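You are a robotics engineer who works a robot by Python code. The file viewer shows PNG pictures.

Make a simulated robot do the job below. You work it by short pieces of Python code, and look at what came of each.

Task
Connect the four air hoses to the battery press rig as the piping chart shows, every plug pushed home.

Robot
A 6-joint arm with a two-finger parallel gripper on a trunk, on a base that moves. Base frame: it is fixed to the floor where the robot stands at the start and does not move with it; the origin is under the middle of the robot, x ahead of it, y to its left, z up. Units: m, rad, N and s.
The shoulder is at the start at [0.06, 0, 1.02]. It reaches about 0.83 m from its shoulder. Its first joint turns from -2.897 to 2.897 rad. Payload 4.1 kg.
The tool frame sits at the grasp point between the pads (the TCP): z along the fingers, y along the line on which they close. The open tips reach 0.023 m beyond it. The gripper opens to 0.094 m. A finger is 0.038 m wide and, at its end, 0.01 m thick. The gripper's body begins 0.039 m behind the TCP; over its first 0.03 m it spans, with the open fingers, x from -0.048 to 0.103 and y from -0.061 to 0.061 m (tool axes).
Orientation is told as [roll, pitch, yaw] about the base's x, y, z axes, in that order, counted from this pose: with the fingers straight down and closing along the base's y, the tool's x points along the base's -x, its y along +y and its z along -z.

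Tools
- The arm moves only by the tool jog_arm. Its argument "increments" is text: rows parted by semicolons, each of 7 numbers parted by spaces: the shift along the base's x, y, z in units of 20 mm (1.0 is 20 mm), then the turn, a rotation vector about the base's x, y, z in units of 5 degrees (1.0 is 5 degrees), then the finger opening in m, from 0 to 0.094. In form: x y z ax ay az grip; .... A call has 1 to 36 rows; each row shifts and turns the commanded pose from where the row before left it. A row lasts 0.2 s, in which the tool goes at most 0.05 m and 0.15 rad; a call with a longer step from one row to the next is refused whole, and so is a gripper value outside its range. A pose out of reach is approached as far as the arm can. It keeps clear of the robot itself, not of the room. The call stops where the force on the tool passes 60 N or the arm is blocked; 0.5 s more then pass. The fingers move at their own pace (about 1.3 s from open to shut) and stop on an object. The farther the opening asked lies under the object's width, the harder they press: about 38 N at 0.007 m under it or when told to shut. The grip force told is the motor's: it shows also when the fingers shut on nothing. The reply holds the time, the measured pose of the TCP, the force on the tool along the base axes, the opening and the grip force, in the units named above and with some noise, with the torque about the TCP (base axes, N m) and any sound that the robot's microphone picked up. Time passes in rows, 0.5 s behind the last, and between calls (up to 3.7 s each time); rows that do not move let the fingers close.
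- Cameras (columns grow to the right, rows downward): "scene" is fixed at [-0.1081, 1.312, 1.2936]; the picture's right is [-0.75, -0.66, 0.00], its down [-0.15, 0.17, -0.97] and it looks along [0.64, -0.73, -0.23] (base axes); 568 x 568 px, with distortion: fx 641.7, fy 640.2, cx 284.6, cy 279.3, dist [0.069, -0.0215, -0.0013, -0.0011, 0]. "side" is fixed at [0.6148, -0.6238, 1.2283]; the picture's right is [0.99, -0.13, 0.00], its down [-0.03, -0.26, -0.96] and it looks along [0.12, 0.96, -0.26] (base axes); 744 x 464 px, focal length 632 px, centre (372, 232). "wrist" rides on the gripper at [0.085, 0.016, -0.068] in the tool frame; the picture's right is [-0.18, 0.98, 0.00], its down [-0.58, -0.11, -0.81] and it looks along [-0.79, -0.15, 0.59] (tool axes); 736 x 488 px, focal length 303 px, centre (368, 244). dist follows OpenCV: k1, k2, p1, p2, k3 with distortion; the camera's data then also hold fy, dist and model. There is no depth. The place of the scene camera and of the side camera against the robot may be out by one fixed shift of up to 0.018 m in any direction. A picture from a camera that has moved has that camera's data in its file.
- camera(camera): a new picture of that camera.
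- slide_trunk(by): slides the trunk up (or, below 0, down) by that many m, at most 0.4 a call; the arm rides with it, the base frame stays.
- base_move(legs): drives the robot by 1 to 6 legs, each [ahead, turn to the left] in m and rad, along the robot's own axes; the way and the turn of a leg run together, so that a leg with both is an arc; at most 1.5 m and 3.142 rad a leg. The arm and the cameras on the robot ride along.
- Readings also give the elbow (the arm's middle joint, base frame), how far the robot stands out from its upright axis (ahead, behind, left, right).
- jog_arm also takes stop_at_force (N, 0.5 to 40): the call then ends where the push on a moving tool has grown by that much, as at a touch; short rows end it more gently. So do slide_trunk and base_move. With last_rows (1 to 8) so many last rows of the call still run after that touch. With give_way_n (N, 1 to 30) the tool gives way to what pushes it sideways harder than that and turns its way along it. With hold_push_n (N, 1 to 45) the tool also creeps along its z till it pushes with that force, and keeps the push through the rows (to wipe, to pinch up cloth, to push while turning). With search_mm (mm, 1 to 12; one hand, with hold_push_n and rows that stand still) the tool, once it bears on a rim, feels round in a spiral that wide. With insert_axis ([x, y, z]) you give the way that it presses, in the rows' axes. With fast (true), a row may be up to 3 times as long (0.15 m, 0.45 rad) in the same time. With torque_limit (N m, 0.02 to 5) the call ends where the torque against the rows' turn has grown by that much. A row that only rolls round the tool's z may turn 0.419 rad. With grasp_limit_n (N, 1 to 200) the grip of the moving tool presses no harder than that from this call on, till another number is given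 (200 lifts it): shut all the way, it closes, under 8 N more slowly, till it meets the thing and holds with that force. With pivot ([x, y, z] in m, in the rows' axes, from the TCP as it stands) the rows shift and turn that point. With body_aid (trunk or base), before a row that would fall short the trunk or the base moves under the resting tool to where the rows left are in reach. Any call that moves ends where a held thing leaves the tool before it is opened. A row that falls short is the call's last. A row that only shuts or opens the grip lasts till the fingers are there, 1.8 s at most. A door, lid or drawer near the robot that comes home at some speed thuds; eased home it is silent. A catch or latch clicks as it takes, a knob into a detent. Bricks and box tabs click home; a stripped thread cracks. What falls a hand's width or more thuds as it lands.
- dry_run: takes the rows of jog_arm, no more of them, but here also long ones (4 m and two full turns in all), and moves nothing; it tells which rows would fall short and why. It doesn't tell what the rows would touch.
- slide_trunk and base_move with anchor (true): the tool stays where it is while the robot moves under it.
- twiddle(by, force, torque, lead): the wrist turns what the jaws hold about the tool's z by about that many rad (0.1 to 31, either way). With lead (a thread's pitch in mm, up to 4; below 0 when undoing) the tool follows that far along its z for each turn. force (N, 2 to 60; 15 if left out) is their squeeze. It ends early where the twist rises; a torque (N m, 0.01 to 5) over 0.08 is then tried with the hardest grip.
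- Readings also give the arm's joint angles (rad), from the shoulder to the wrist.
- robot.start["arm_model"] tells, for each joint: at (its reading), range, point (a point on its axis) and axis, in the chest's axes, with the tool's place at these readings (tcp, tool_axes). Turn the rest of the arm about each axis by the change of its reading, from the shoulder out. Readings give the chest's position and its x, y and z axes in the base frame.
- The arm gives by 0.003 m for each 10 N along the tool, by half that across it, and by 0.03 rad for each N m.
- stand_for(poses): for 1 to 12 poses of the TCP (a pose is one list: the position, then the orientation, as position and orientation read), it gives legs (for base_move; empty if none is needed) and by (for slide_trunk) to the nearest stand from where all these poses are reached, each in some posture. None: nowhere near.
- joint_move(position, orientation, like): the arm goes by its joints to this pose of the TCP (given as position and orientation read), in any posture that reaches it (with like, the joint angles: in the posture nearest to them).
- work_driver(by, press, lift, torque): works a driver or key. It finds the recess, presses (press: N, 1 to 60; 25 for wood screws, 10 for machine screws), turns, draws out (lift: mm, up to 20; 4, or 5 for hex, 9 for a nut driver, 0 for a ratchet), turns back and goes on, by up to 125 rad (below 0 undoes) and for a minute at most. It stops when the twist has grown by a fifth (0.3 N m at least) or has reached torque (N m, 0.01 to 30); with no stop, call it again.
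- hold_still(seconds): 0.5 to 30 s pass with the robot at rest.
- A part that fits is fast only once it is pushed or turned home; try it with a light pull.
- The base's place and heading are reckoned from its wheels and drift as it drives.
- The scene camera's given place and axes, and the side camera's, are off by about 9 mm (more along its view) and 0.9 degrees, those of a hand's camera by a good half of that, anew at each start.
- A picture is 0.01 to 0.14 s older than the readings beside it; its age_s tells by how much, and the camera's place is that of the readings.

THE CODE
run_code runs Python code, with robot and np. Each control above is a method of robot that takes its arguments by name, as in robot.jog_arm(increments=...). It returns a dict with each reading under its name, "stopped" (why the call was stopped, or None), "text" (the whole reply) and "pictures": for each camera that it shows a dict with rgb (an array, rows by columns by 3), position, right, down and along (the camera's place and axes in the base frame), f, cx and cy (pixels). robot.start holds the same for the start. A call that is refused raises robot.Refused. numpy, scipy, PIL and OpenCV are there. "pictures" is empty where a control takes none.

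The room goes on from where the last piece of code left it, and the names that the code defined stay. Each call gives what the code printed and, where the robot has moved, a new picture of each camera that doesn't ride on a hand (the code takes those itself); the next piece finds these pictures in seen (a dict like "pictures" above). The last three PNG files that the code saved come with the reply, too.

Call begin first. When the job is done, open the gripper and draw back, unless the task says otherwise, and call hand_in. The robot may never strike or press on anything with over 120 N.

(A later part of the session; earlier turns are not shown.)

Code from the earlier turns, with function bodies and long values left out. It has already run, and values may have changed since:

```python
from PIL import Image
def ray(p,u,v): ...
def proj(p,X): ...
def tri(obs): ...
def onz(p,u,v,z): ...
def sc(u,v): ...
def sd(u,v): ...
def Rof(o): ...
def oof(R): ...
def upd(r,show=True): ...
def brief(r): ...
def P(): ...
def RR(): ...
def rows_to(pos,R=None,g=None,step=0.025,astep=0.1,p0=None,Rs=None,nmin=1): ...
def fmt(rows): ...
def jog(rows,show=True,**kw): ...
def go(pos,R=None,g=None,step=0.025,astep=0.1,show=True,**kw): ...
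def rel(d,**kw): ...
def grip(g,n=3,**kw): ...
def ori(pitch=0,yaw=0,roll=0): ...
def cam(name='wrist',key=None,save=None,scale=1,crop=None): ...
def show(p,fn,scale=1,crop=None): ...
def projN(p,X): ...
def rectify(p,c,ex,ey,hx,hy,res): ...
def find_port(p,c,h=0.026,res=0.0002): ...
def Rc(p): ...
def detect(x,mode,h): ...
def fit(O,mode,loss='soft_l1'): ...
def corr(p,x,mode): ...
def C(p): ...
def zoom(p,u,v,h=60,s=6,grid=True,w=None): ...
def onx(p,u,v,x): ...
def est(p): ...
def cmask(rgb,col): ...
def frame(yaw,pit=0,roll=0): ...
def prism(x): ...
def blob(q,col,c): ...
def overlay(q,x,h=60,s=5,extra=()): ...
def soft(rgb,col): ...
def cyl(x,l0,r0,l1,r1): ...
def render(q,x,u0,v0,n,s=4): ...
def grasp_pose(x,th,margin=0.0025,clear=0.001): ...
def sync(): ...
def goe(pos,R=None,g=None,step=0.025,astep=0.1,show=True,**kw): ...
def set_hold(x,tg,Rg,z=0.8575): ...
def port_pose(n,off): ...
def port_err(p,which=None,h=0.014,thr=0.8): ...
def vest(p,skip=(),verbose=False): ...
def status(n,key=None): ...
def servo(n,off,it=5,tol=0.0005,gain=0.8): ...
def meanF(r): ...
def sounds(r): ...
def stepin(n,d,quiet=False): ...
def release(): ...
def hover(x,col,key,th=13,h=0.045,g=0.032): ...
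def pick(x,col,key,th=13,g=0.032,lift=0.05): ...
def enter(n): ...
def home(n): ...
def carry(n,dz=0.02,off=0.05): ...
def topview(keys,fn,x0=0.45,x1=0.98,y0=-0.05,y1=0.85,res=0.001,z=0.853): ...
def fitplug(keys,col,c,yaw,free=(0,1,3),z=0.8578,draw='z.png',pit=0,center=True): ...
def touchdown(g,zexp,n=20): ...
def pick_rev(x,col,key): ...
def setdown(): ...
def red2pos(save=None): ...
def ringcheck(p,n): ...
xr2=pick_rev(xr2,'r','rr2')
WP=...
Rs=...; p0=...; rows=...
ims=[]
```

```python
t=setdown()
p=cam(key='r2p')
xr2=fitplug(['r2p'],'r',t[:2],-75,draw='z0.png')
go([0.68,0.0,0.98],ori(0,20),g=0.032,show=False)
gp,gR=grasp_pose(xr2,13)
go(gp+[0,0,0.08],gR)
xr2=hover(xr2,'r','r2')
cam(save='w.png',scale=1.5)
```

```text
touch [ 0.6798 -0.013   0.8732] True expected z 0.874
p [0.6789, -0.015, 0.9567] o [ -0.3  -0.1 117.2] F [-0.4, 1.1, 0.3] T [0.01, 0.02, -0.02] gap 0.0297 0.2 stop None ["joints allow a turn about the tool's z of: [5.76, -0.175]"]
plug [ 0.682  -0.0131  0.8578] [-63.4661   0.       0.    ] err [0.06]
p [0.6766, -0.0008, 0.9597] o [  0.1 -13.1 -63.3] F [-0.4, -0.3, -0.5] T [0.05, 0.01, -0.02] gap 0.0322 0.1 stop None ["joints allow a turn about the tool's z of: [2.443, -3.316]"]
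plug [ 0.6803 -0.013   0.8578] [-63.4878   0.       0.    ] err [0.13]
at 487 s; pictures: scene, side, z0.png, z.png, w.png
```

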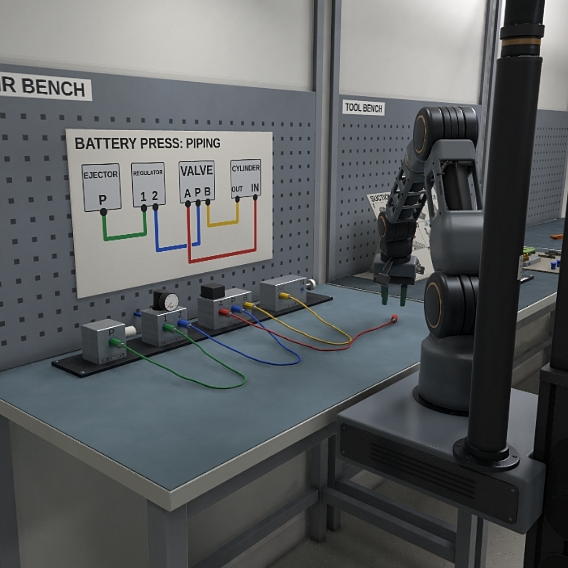

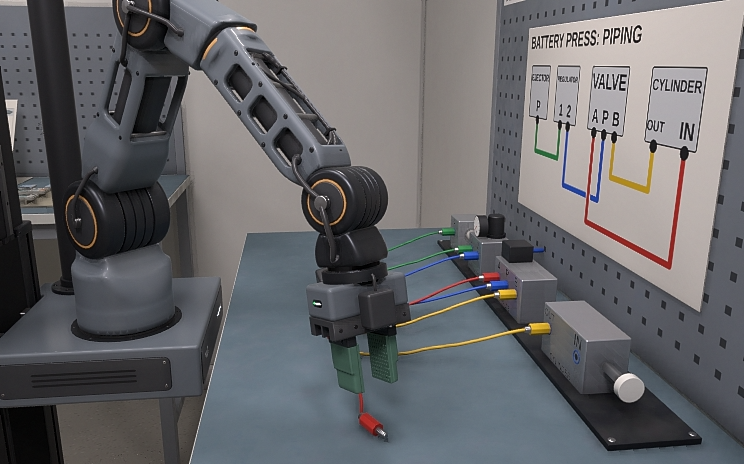

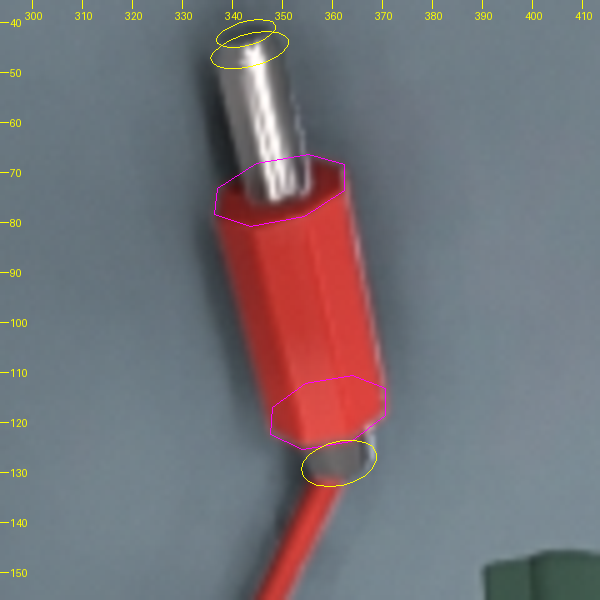

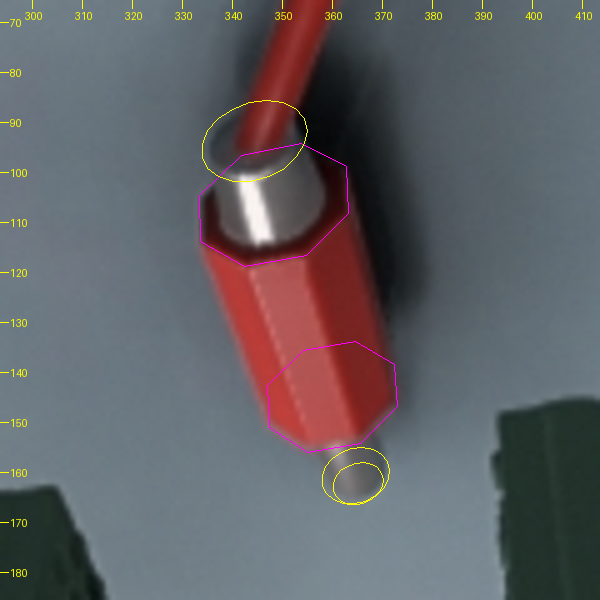

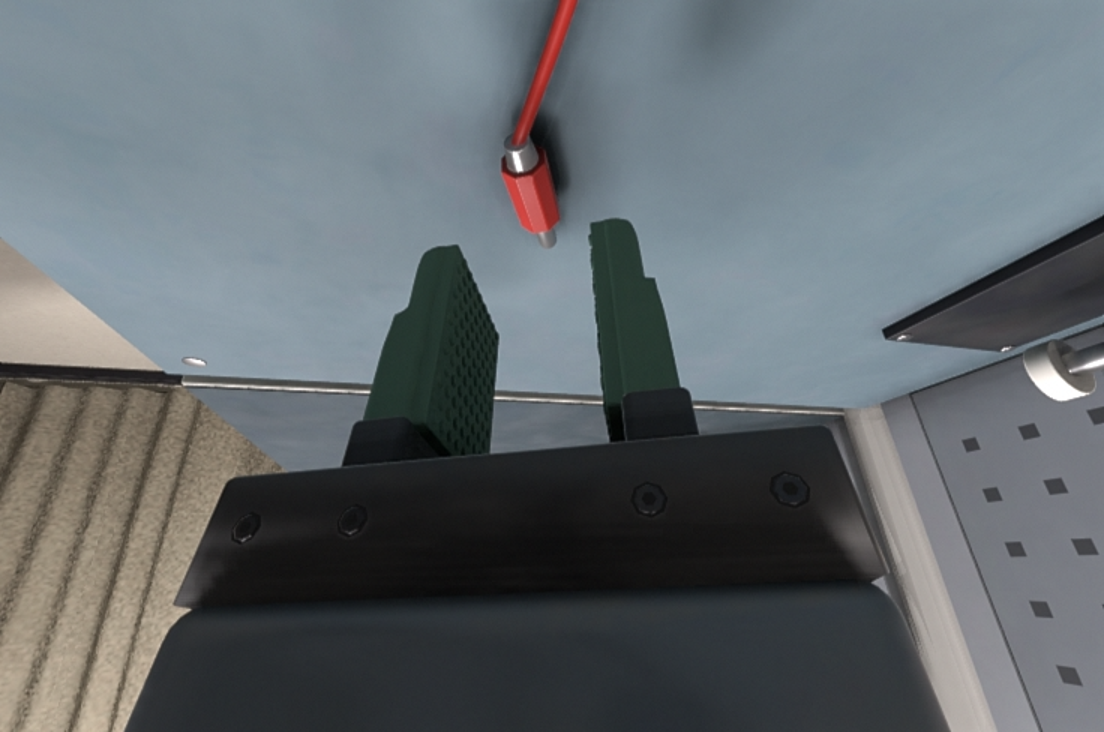

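```python
xr2=pick(xr2,'r','r2',lift=0.06)
import shutil;shutil.copy('z.png','z0.png')
if xr2 is not None:
    pp,pR=port_pose('cIN',-0.022)
    print(robot.dry_run(increments=fmt(rows_to(pp,pR)))['text'])
    go([0.75,0.0,0.94],ori(-13,-25),step=0.008,astep=0.07,show=False)
    p=carry('cIN')
    ringcheck(p,'cIN')
```

```text
plug [ 0.6796 -0.0128  0.8578] [-63.9212   0.       0.    ] err [0.17]
touch [0.6736 0.     0.8764] want [ 0.6738 -0.0009  0.8785] True
plug [ 0.6795 -0.0134  0.8578] [-64.3751   0.       0.    ] err [0.25]
[ 0.6743 -0.0016  0.8779] [ 0.6743 -0.0016  0.8779]
lateral before centring -0.0005104215736953341 -0.6490890807624158
{'c': array([-0.0079,  0.    ,  0.0227]), 'a': array([-0.9743,  0.    ,  0.225 ]), 'tip': array([-0.0352,  0.    ,  0.029 ]), 'th': np.float64(13.005223373904114)}
p [0.6746, -0.0013, 0.9406] o [ -0.3 -12.9 -63.7] F [-0.2, -0.5, 0.1] T [0.0, 0.0, -0.01] gap 0.0128 38.4 stop None ["joints allow a turn about the tool's z of: [2.443, -3.491]"]
every row is in reach
p [0.841, 0.0361, 0.9404] o [ -0.5 -12.9   0.5] F [0.1, -0.2, -0.4] T [0.02, 0.01, 0.02] gap 0.0128 37.6 stop None ["joints allow a turn about the tool's z of: [3.665, -2.269]"]
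p [0.8785, 0.0367, 0.9193] o [  0.  -13.2   0.2] F [-0.4, 0.1, 0.0] T [0.02, 0.02, 0.04] gap 0.0128 37.5 stop None ["joints allow a turn about the tool's z of: [3.491, -2.269]"]
  rings [] shift mm [0. 0. 0.] res []
tip-port mm [-13.4   0.5  -0.3] axis [1.    0.003 0.003]
  rings [] shift mm [0. 0. 0.] res []
tip-port mm [-5.1 -1.   0.2] axis [1.    0.003 0.002]
  rings [] shift mm [0. 0. 0.] res []
tip-port mm [-5.5 -1.1  0.3] axis [1.    0.003 0.003]
  rings [] shift mm [0. 0. 0.] res []
tip-port mm [-5.1  0.3 -0. ] axis [1.    0.004 0.003]
at 503 s; pictures: scene, side, z0.png, w.png, z.png
```

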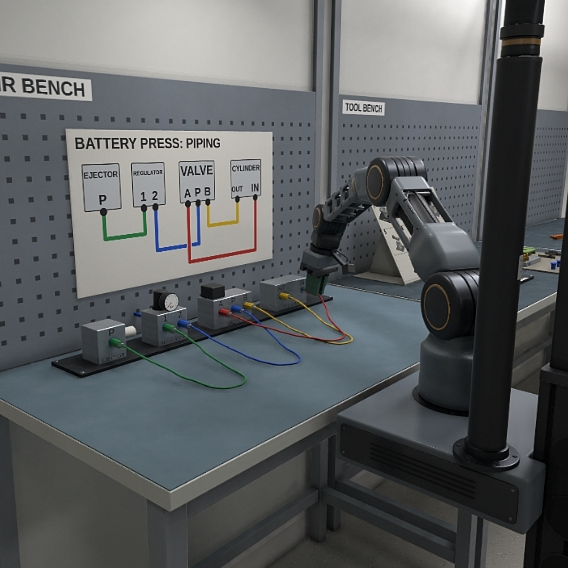

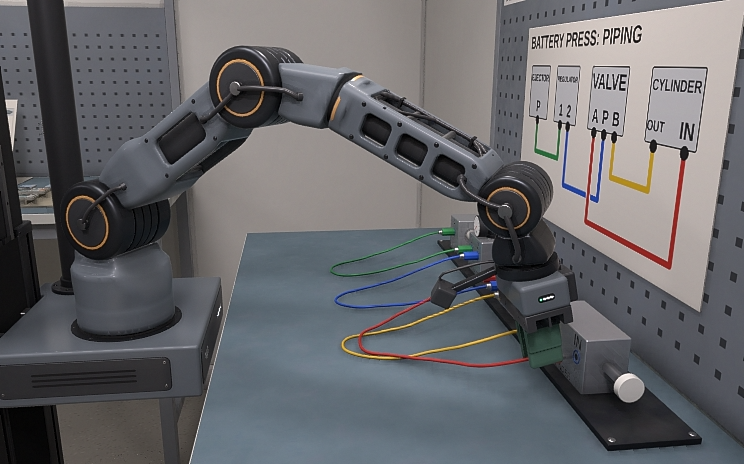

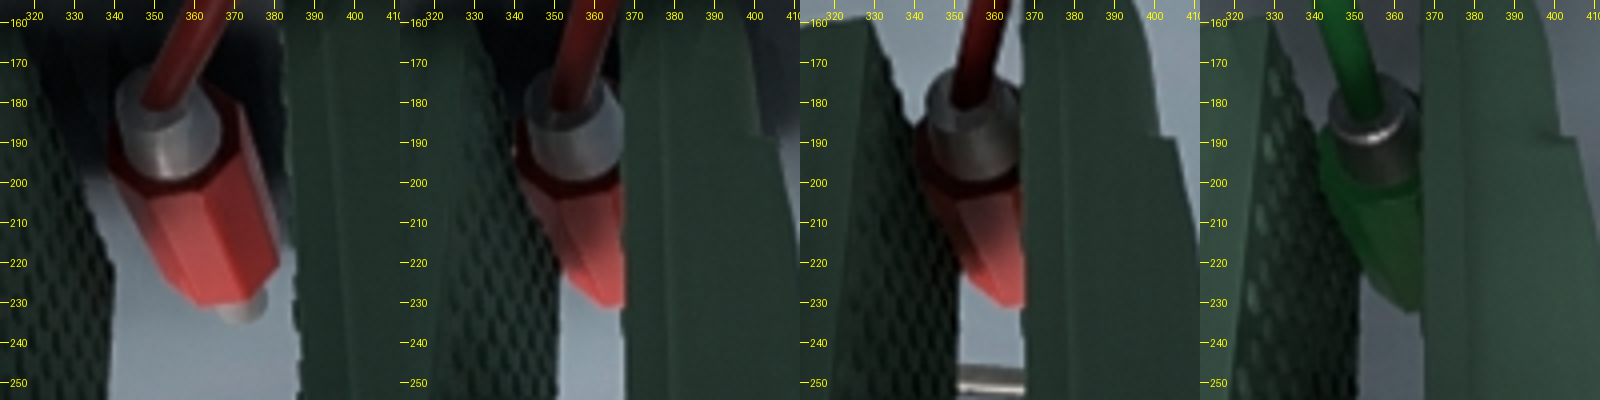

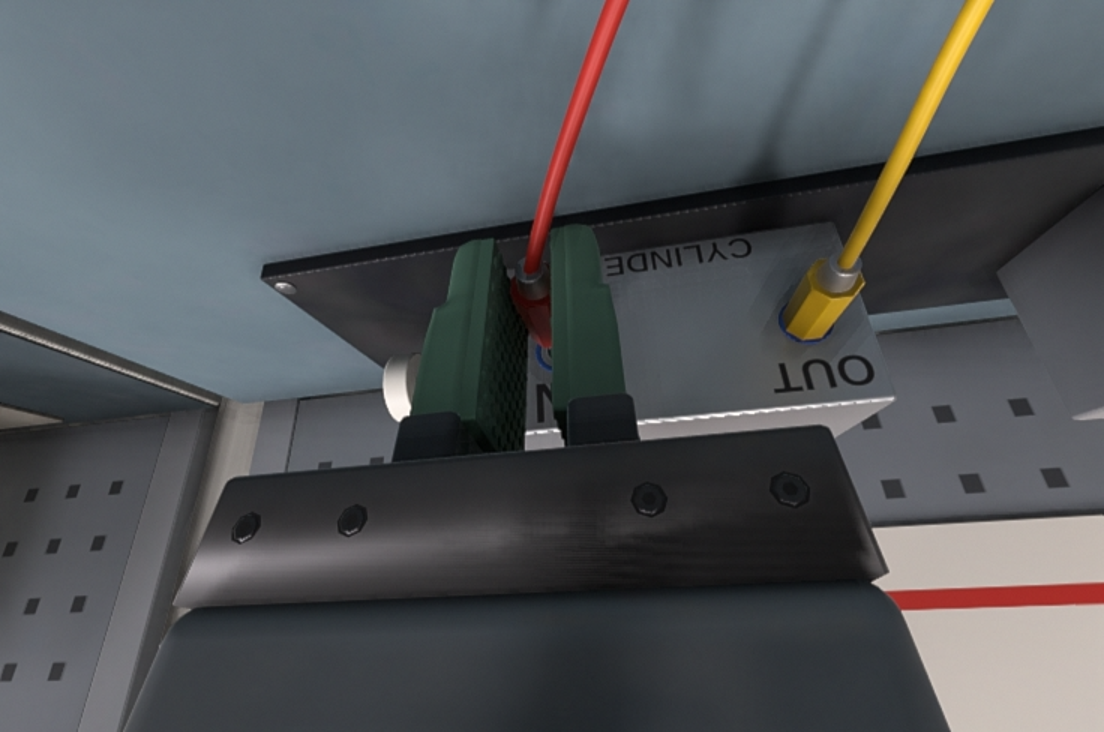

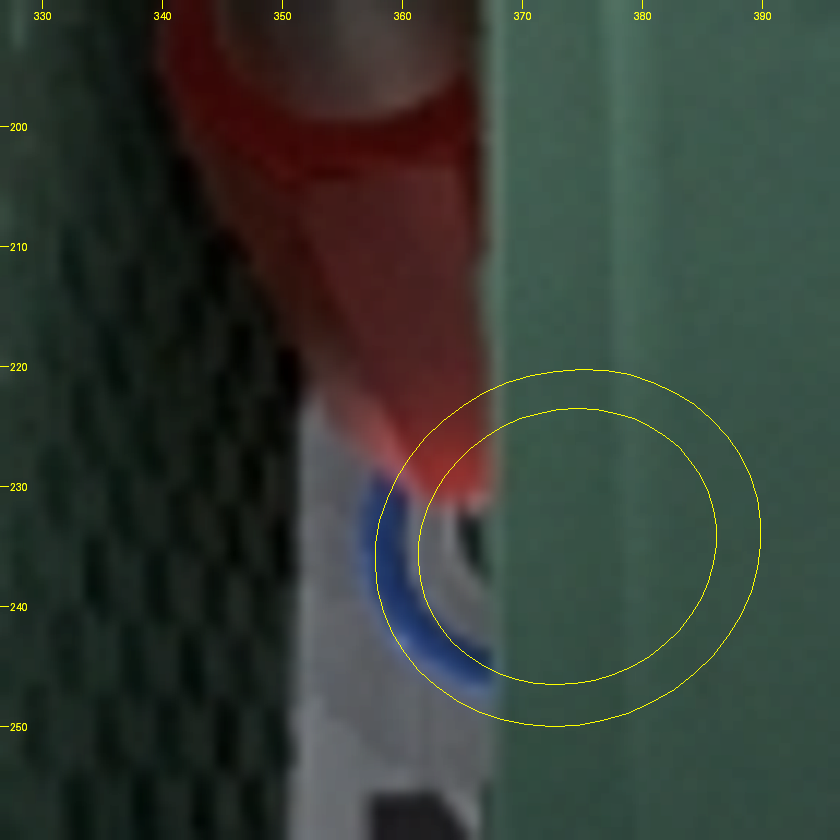

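```python
jog([[0,-0.04,-0.045,0,0,0,0]],show=False)
p,e,R=status('cIN');ringcheck(p,'cIN');shutil.copy('z.png','z0.png')
e=enter('cIN')
if e[0]>0.003:
    ok=home('cIN')
p=cam();s=cam('side');Image.fromarray(np.hstack([zoom(s,555,335,50,7),zoom(p,362,205,50,7)])).save('z.png')
```

```text
rings [] shift mm [0. 0. 0.] res []
tip-port mm [-3.7  0.5 -0.1] axis [1.    0.004 0.004]
  rings [] shift mm [0. 0. 0.] res []
tip-port mm [ 4.5 -0.8 -0.7] axis [1.    0.003 0.004]
True ["stopped in row 13: the force on the tool changed by as much as was asked; the commanded pose now lies on the row's line, as far along as the tool got"]
e [ 4.2 -0.3 -0.5] F [-3.58 -0.15  0.27] T [0.03, 0.08, 0.03] gap 0.0128 []
e [ 6.8  0.5 -0.6] F [-5.53 -1.02  0.26] T [-0.01, 0.01, -0.04] gap 0.0128 []
e [ 7.2 -0.3 -0.9] F [-4.6   0.31  2.39] T [-0.01, -0.01, 0.0] gap 0.0128 []
e [ 8.9  0.3 -0.3] F [-6.69  0.64  0.64] T [0.0, 0.1, 0.05] gap 0.0128 []
e [ 9.8  0.1 -0.1] F [-8.72 -0.07  2.49] T [-0.01, 0.08, 0.01] gap 0.0128 []
e [ 9.5 -0.7 -1.3] F [-9.5  -0.44  1.15] T [0.0, 0.14, -0.01] gap 0.0128 []
e [ 9.5 -0.8 -0.2] F [-11.96   0.34   1.31] T [-0.03, 0.19, 0.0] gap 0.0128 []
e [11.3 -0.4 -1.1] F [-15.17   0.83   2.13] T [0.05, 0.22, 0.03] gap 0.0128 []
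e [12.9 -0.7 -0.4] F [-12.14  -0.04   1.93] T [-0.01, 0.15, -0.02] gap 0.0128 ['heard: snap']
e [14.6 -1.  -0.8] F [-11.82   0.32   2.45] T [0.02, 0.15, -0.01] gap 0.0128 []
e [14.9 -1.1 -0.8] F [-13.2    0.35   2.86] T [0.05, 0.15, 0.03] gap 0.0128 []
e [14.8 -1.1 -0.8] F [-15.28  -0.53   2.49] T [-0.03, 0.2, -0.01] gap 0.0128 []
e [14.6 -0.3 -0.7] F [-18.06   0.32   2.99] T [-0.01, 0.2, 0.01] gap 0.0128 []
e [15.5 -0.3 -1. ] F [-21.43   1.37   1.11] T [0.01, 0.3, 0.02] gap 0.0128 []
pull
e [15.5 -0.3 -1. ] F [-17.96   0.54   1.6 ] T [0.0, 0.26, 0.0] gap 0.0128 []
e [15.6 -0.2 -1.2] F [-13.77   0.04   0.28] T [-0.01, 0.18, -0.01] gap 0.0128 []
e [15.3 -0.8 -0.6] F [-8.64 -0.99  0.33] T [-0.01, 0.1, -0.05] gap 0.0128 []
e [15.4 -0.5 -1.1] F [-2.18 -1.87 -0.14] T [-0.04, 0.07, -0.05] gap 0.0128 []
e [15.2 -0.3 -0.7] F [-0.14 -0.43 -0.48] T [-0.06, 0.0, -0.04] gap 0.0128 []
e [14.9 -0.1 -1. ] F [ 3.67 -0.51 -0.09] T [-0.01, -0.04, -0.04] gap 0.0128 []
e [15.3 -0.4 -1. ] F [ 7.62 -1.36 -0.17] T [0.0, -0.08, -0.04] gap 0.0128 []
e [14.8 -0.6 -0.7] F [ 2.29 -1.44  0.03] T [-0.03, -0.09, -0.05] gap 0.0128 []
holds True
at 527 s; pictures: scene, side, z0.png, z.png
```

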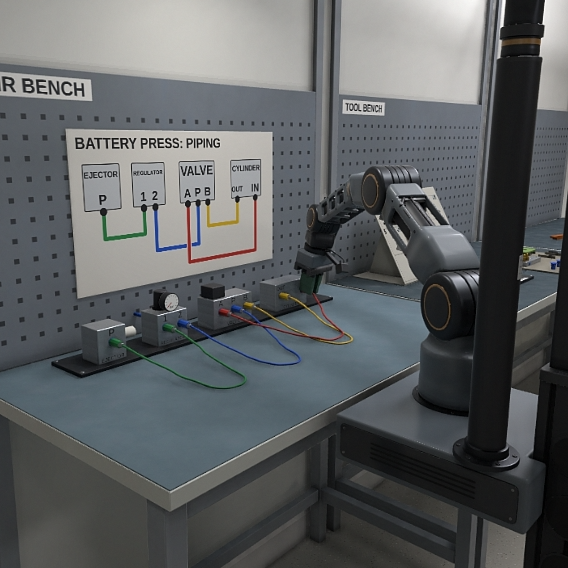

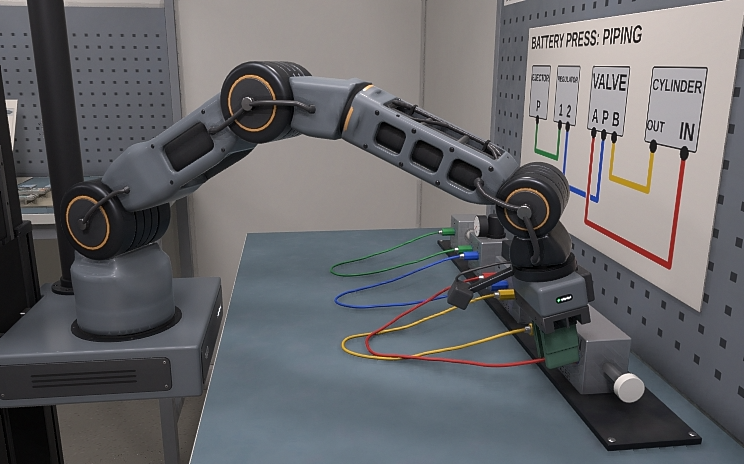

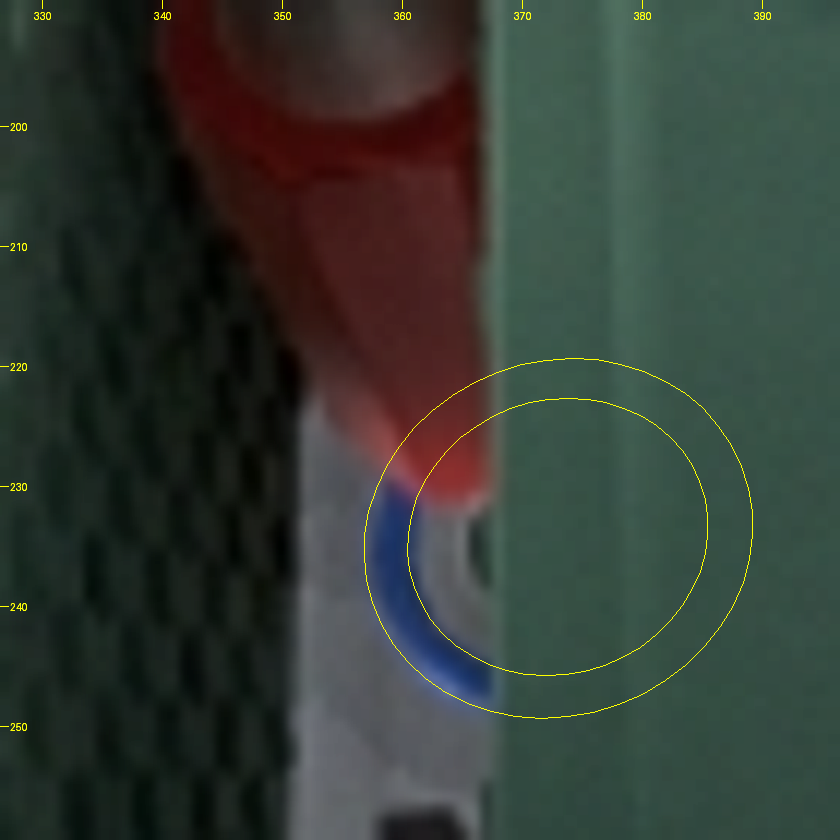

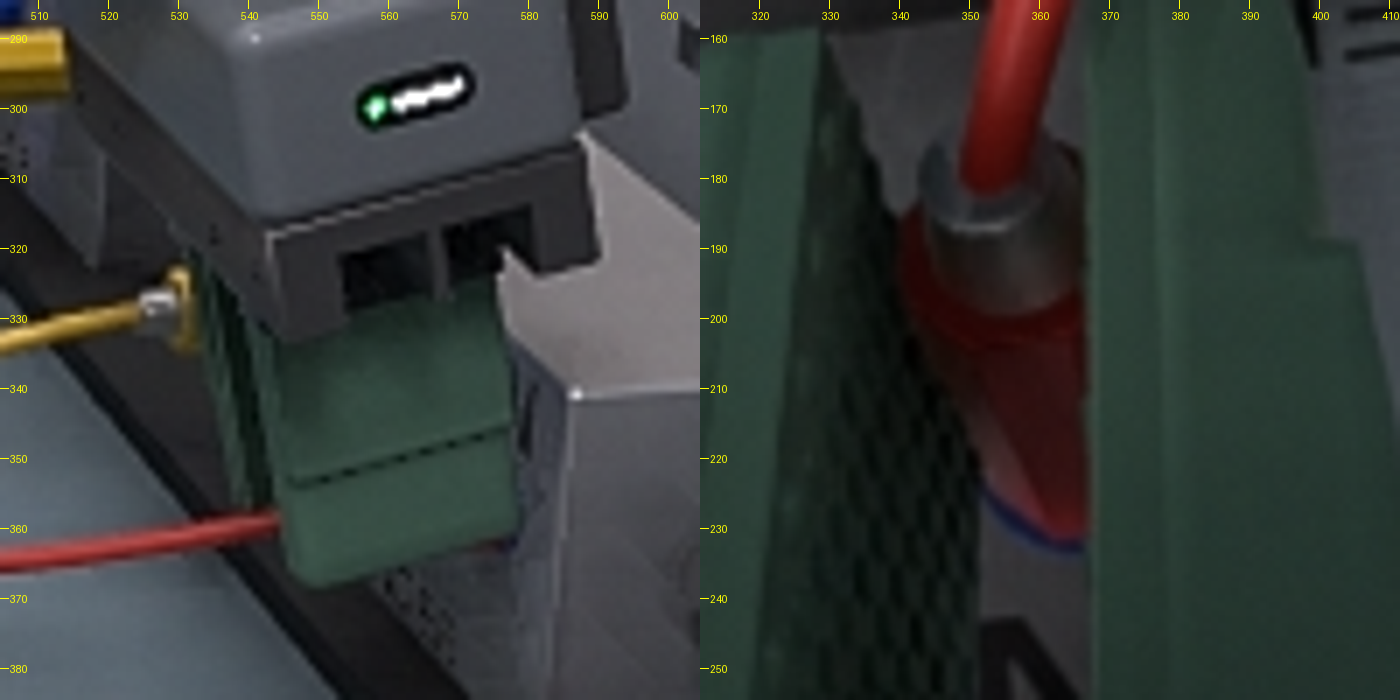

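```python
release()
ims=[]
for y,k in ((0.07,'f0'),(0.28,'f1'),(0.53,'f2')):
    goe([0.85,y,1.0],ori(-10,0),g=0.094,show=False)
    p=cam(key=k);ims.append(np.array(Image.fromarray(p['rgb']).crop((60,60,680,310)).resize((1240,500),Image.BICUBIC)))
Image.fromarray(np.vstack(ims)).save('w.png')
goe([0.66,0.32,1.2],ori(0,0),g=0.094)
r=upd(robot.hold_still(seconds=3))
Image.fromarray(zoom(cam('side'),500,295,85,7,w=100,grid=False)).save('z.png')
Image.fromarray(zoom(cam('scene'),215,260,140,4,w=160,grid=False)).save('z0.png')
```

```text
p [0.8654, 0.0365, 0.9727] o [  0.1 -13.3   0.1] F [0.3, 0.9, -0.2] T [0.01, -0.02, 0.0] gap 0.0239 0.1 stop None ["joints allow a turn about the tool's z of: [3.491, -2.269]"]
p [0.6588, 0.3184, 1.2009] o [-0.1 -0.2 -0.2] F [-0.6, 0.6, -0.3] T [-0.02, 0.03, 0.0] gap 0.0935 0.1 stop None ["joints allow a turn about the tool's z of: [2.967, -2.967]"]
p [0.6589, 0.3186, 1.2006] o [-0.2 -0.2 -0.2] F [-0.1, 0.1, 0.1] T [0.0, 0.01, -0.01] gap 0.0935 0.0 stop None ['mean force: [0.13, -0.13, -0.02]']
at 542 s; pictures: scene, side, w.png, z.png, z0.png
```

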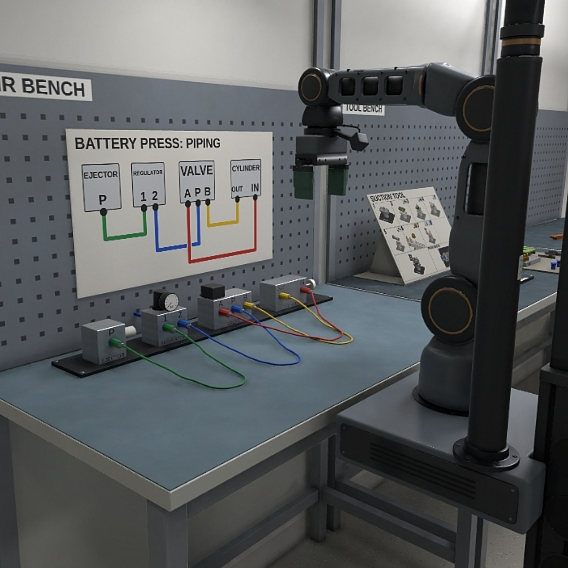

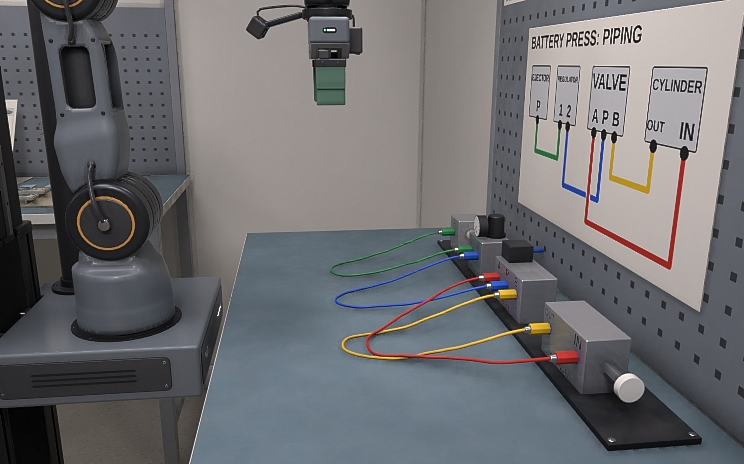

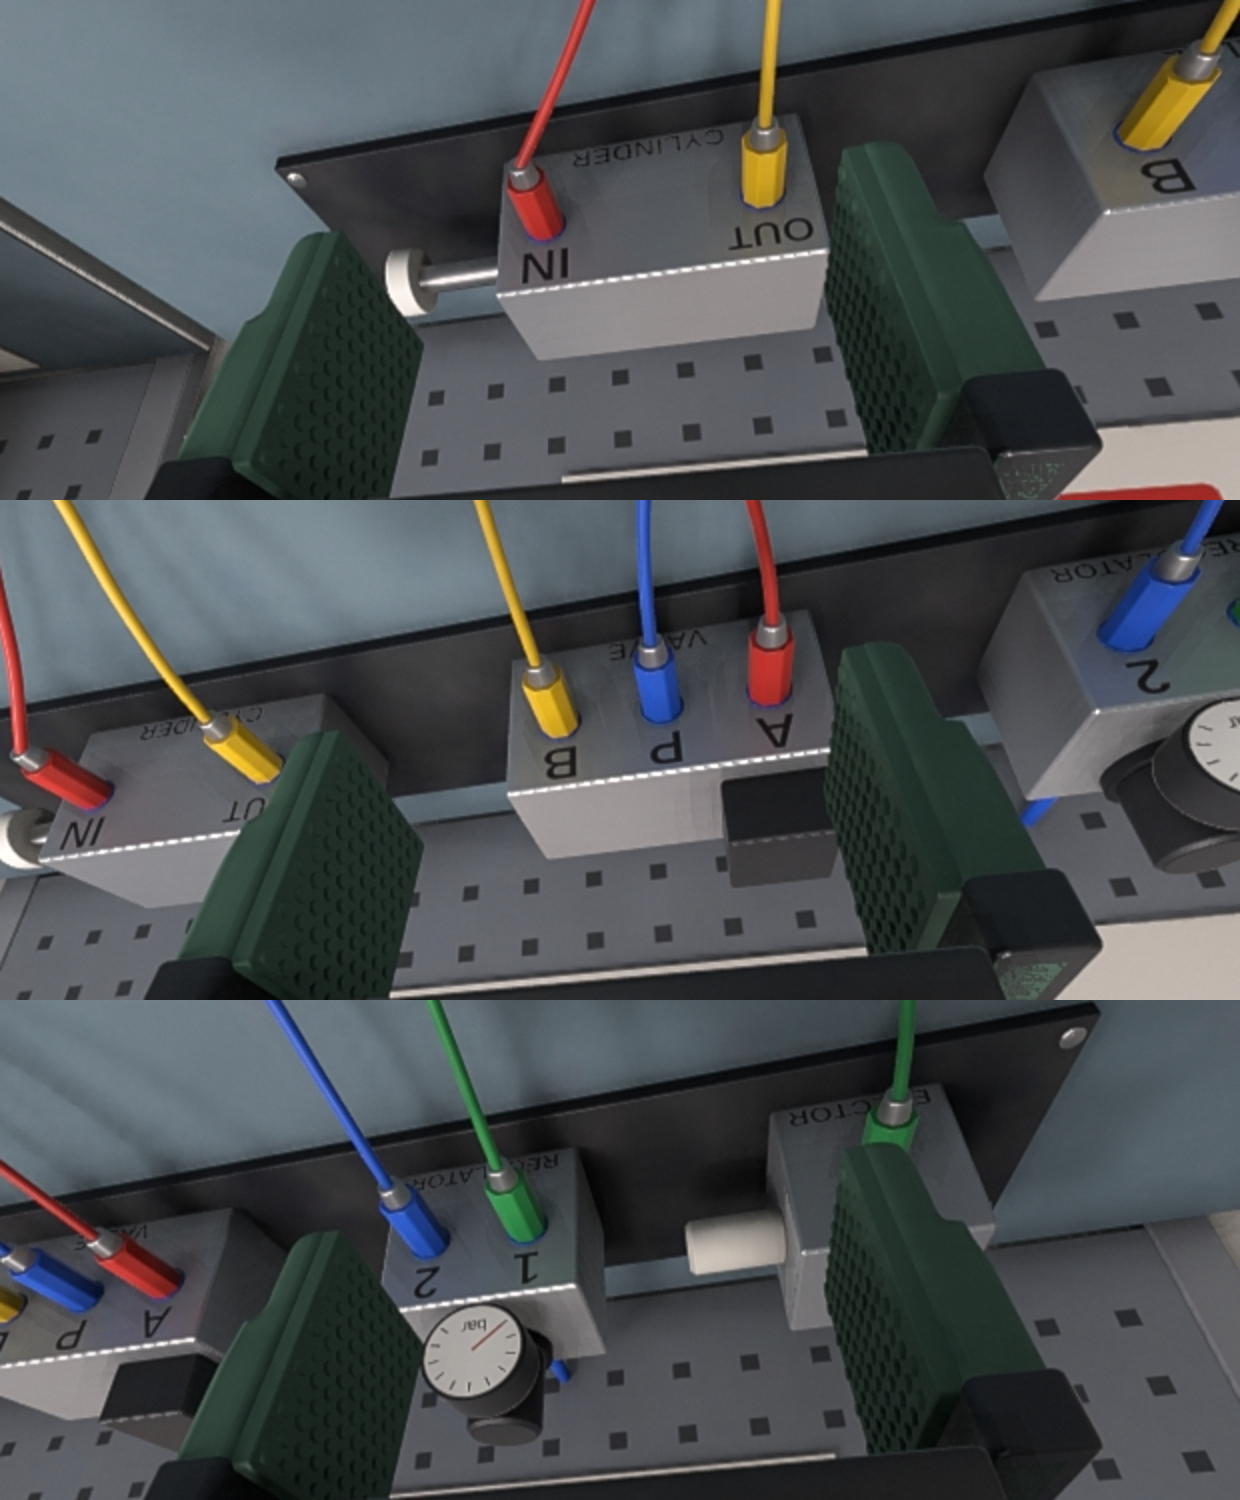

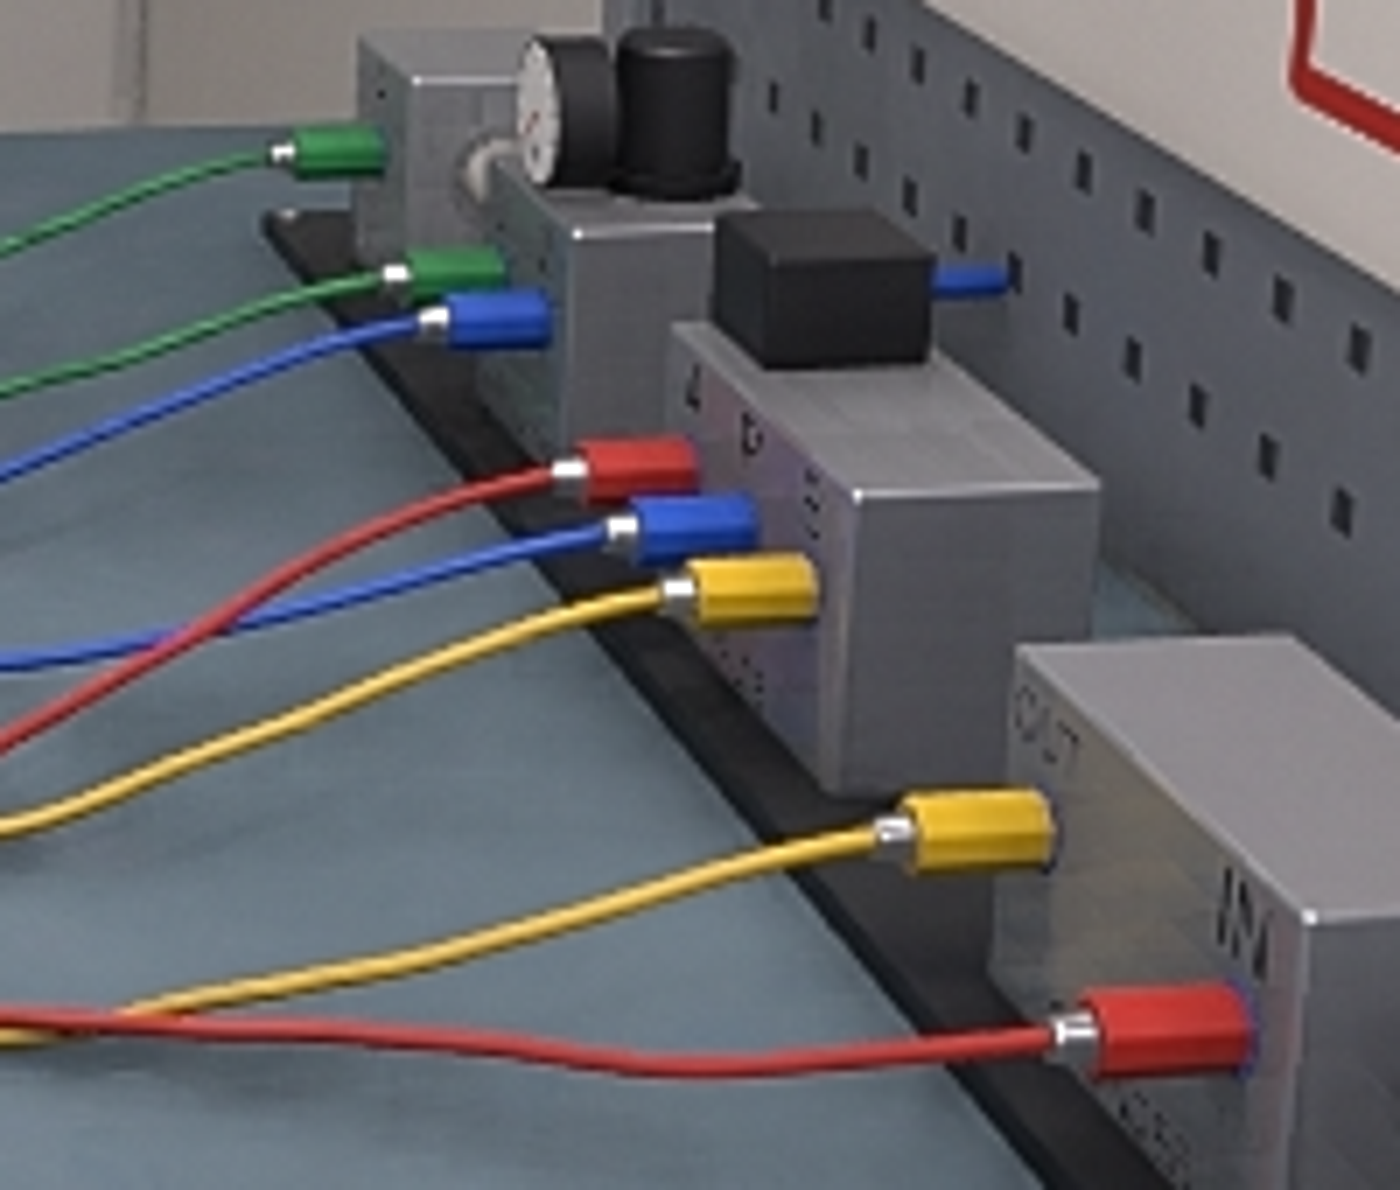

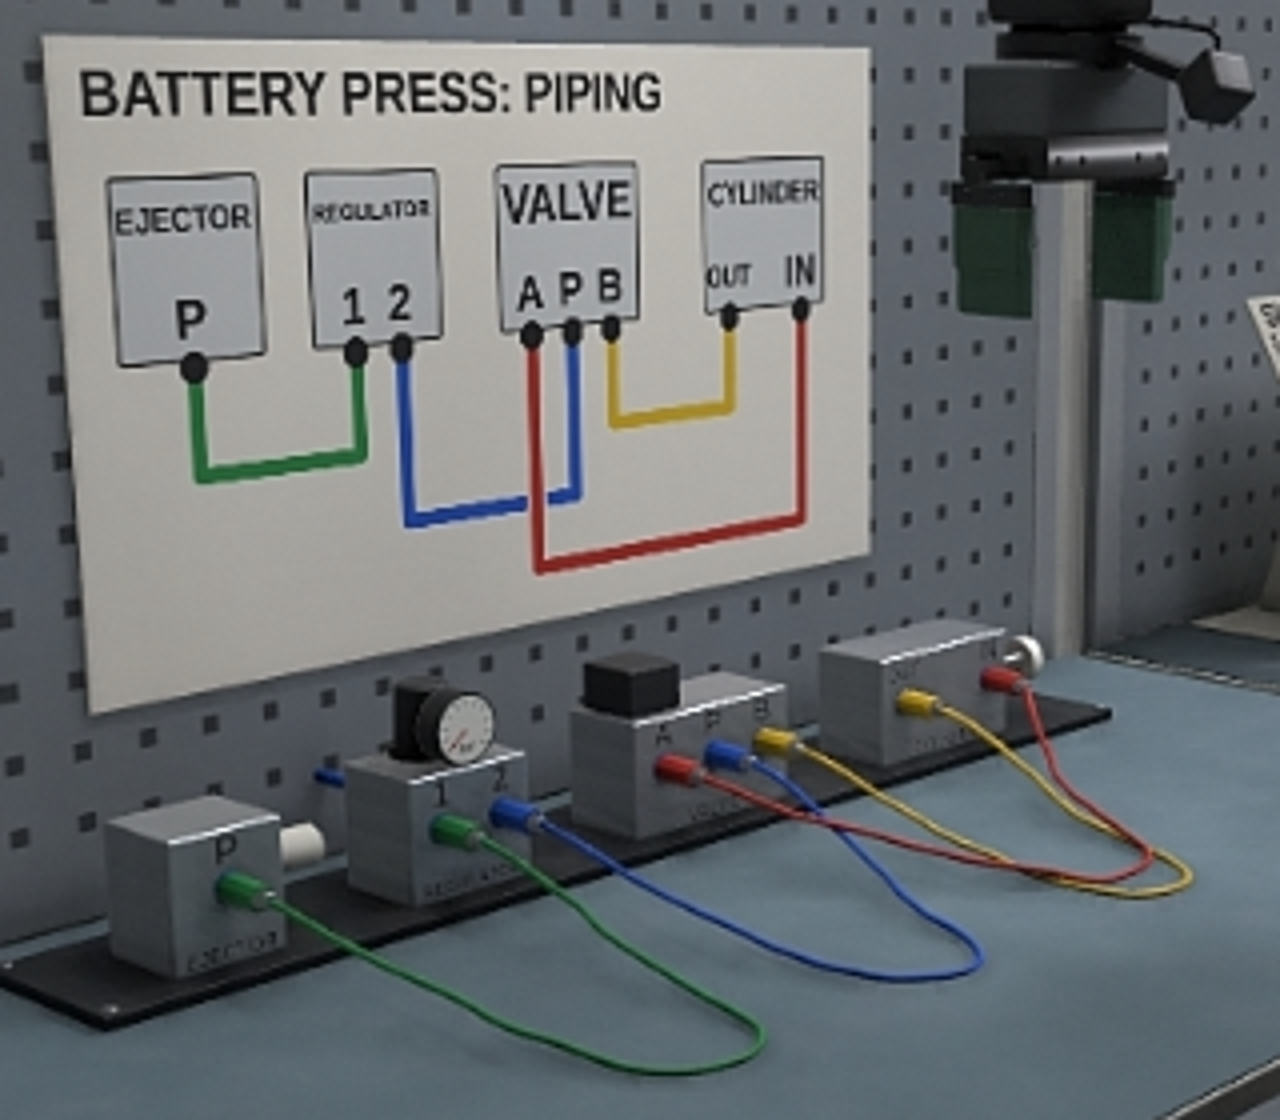

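Request:
hand_in()

```text
Handed in.
```

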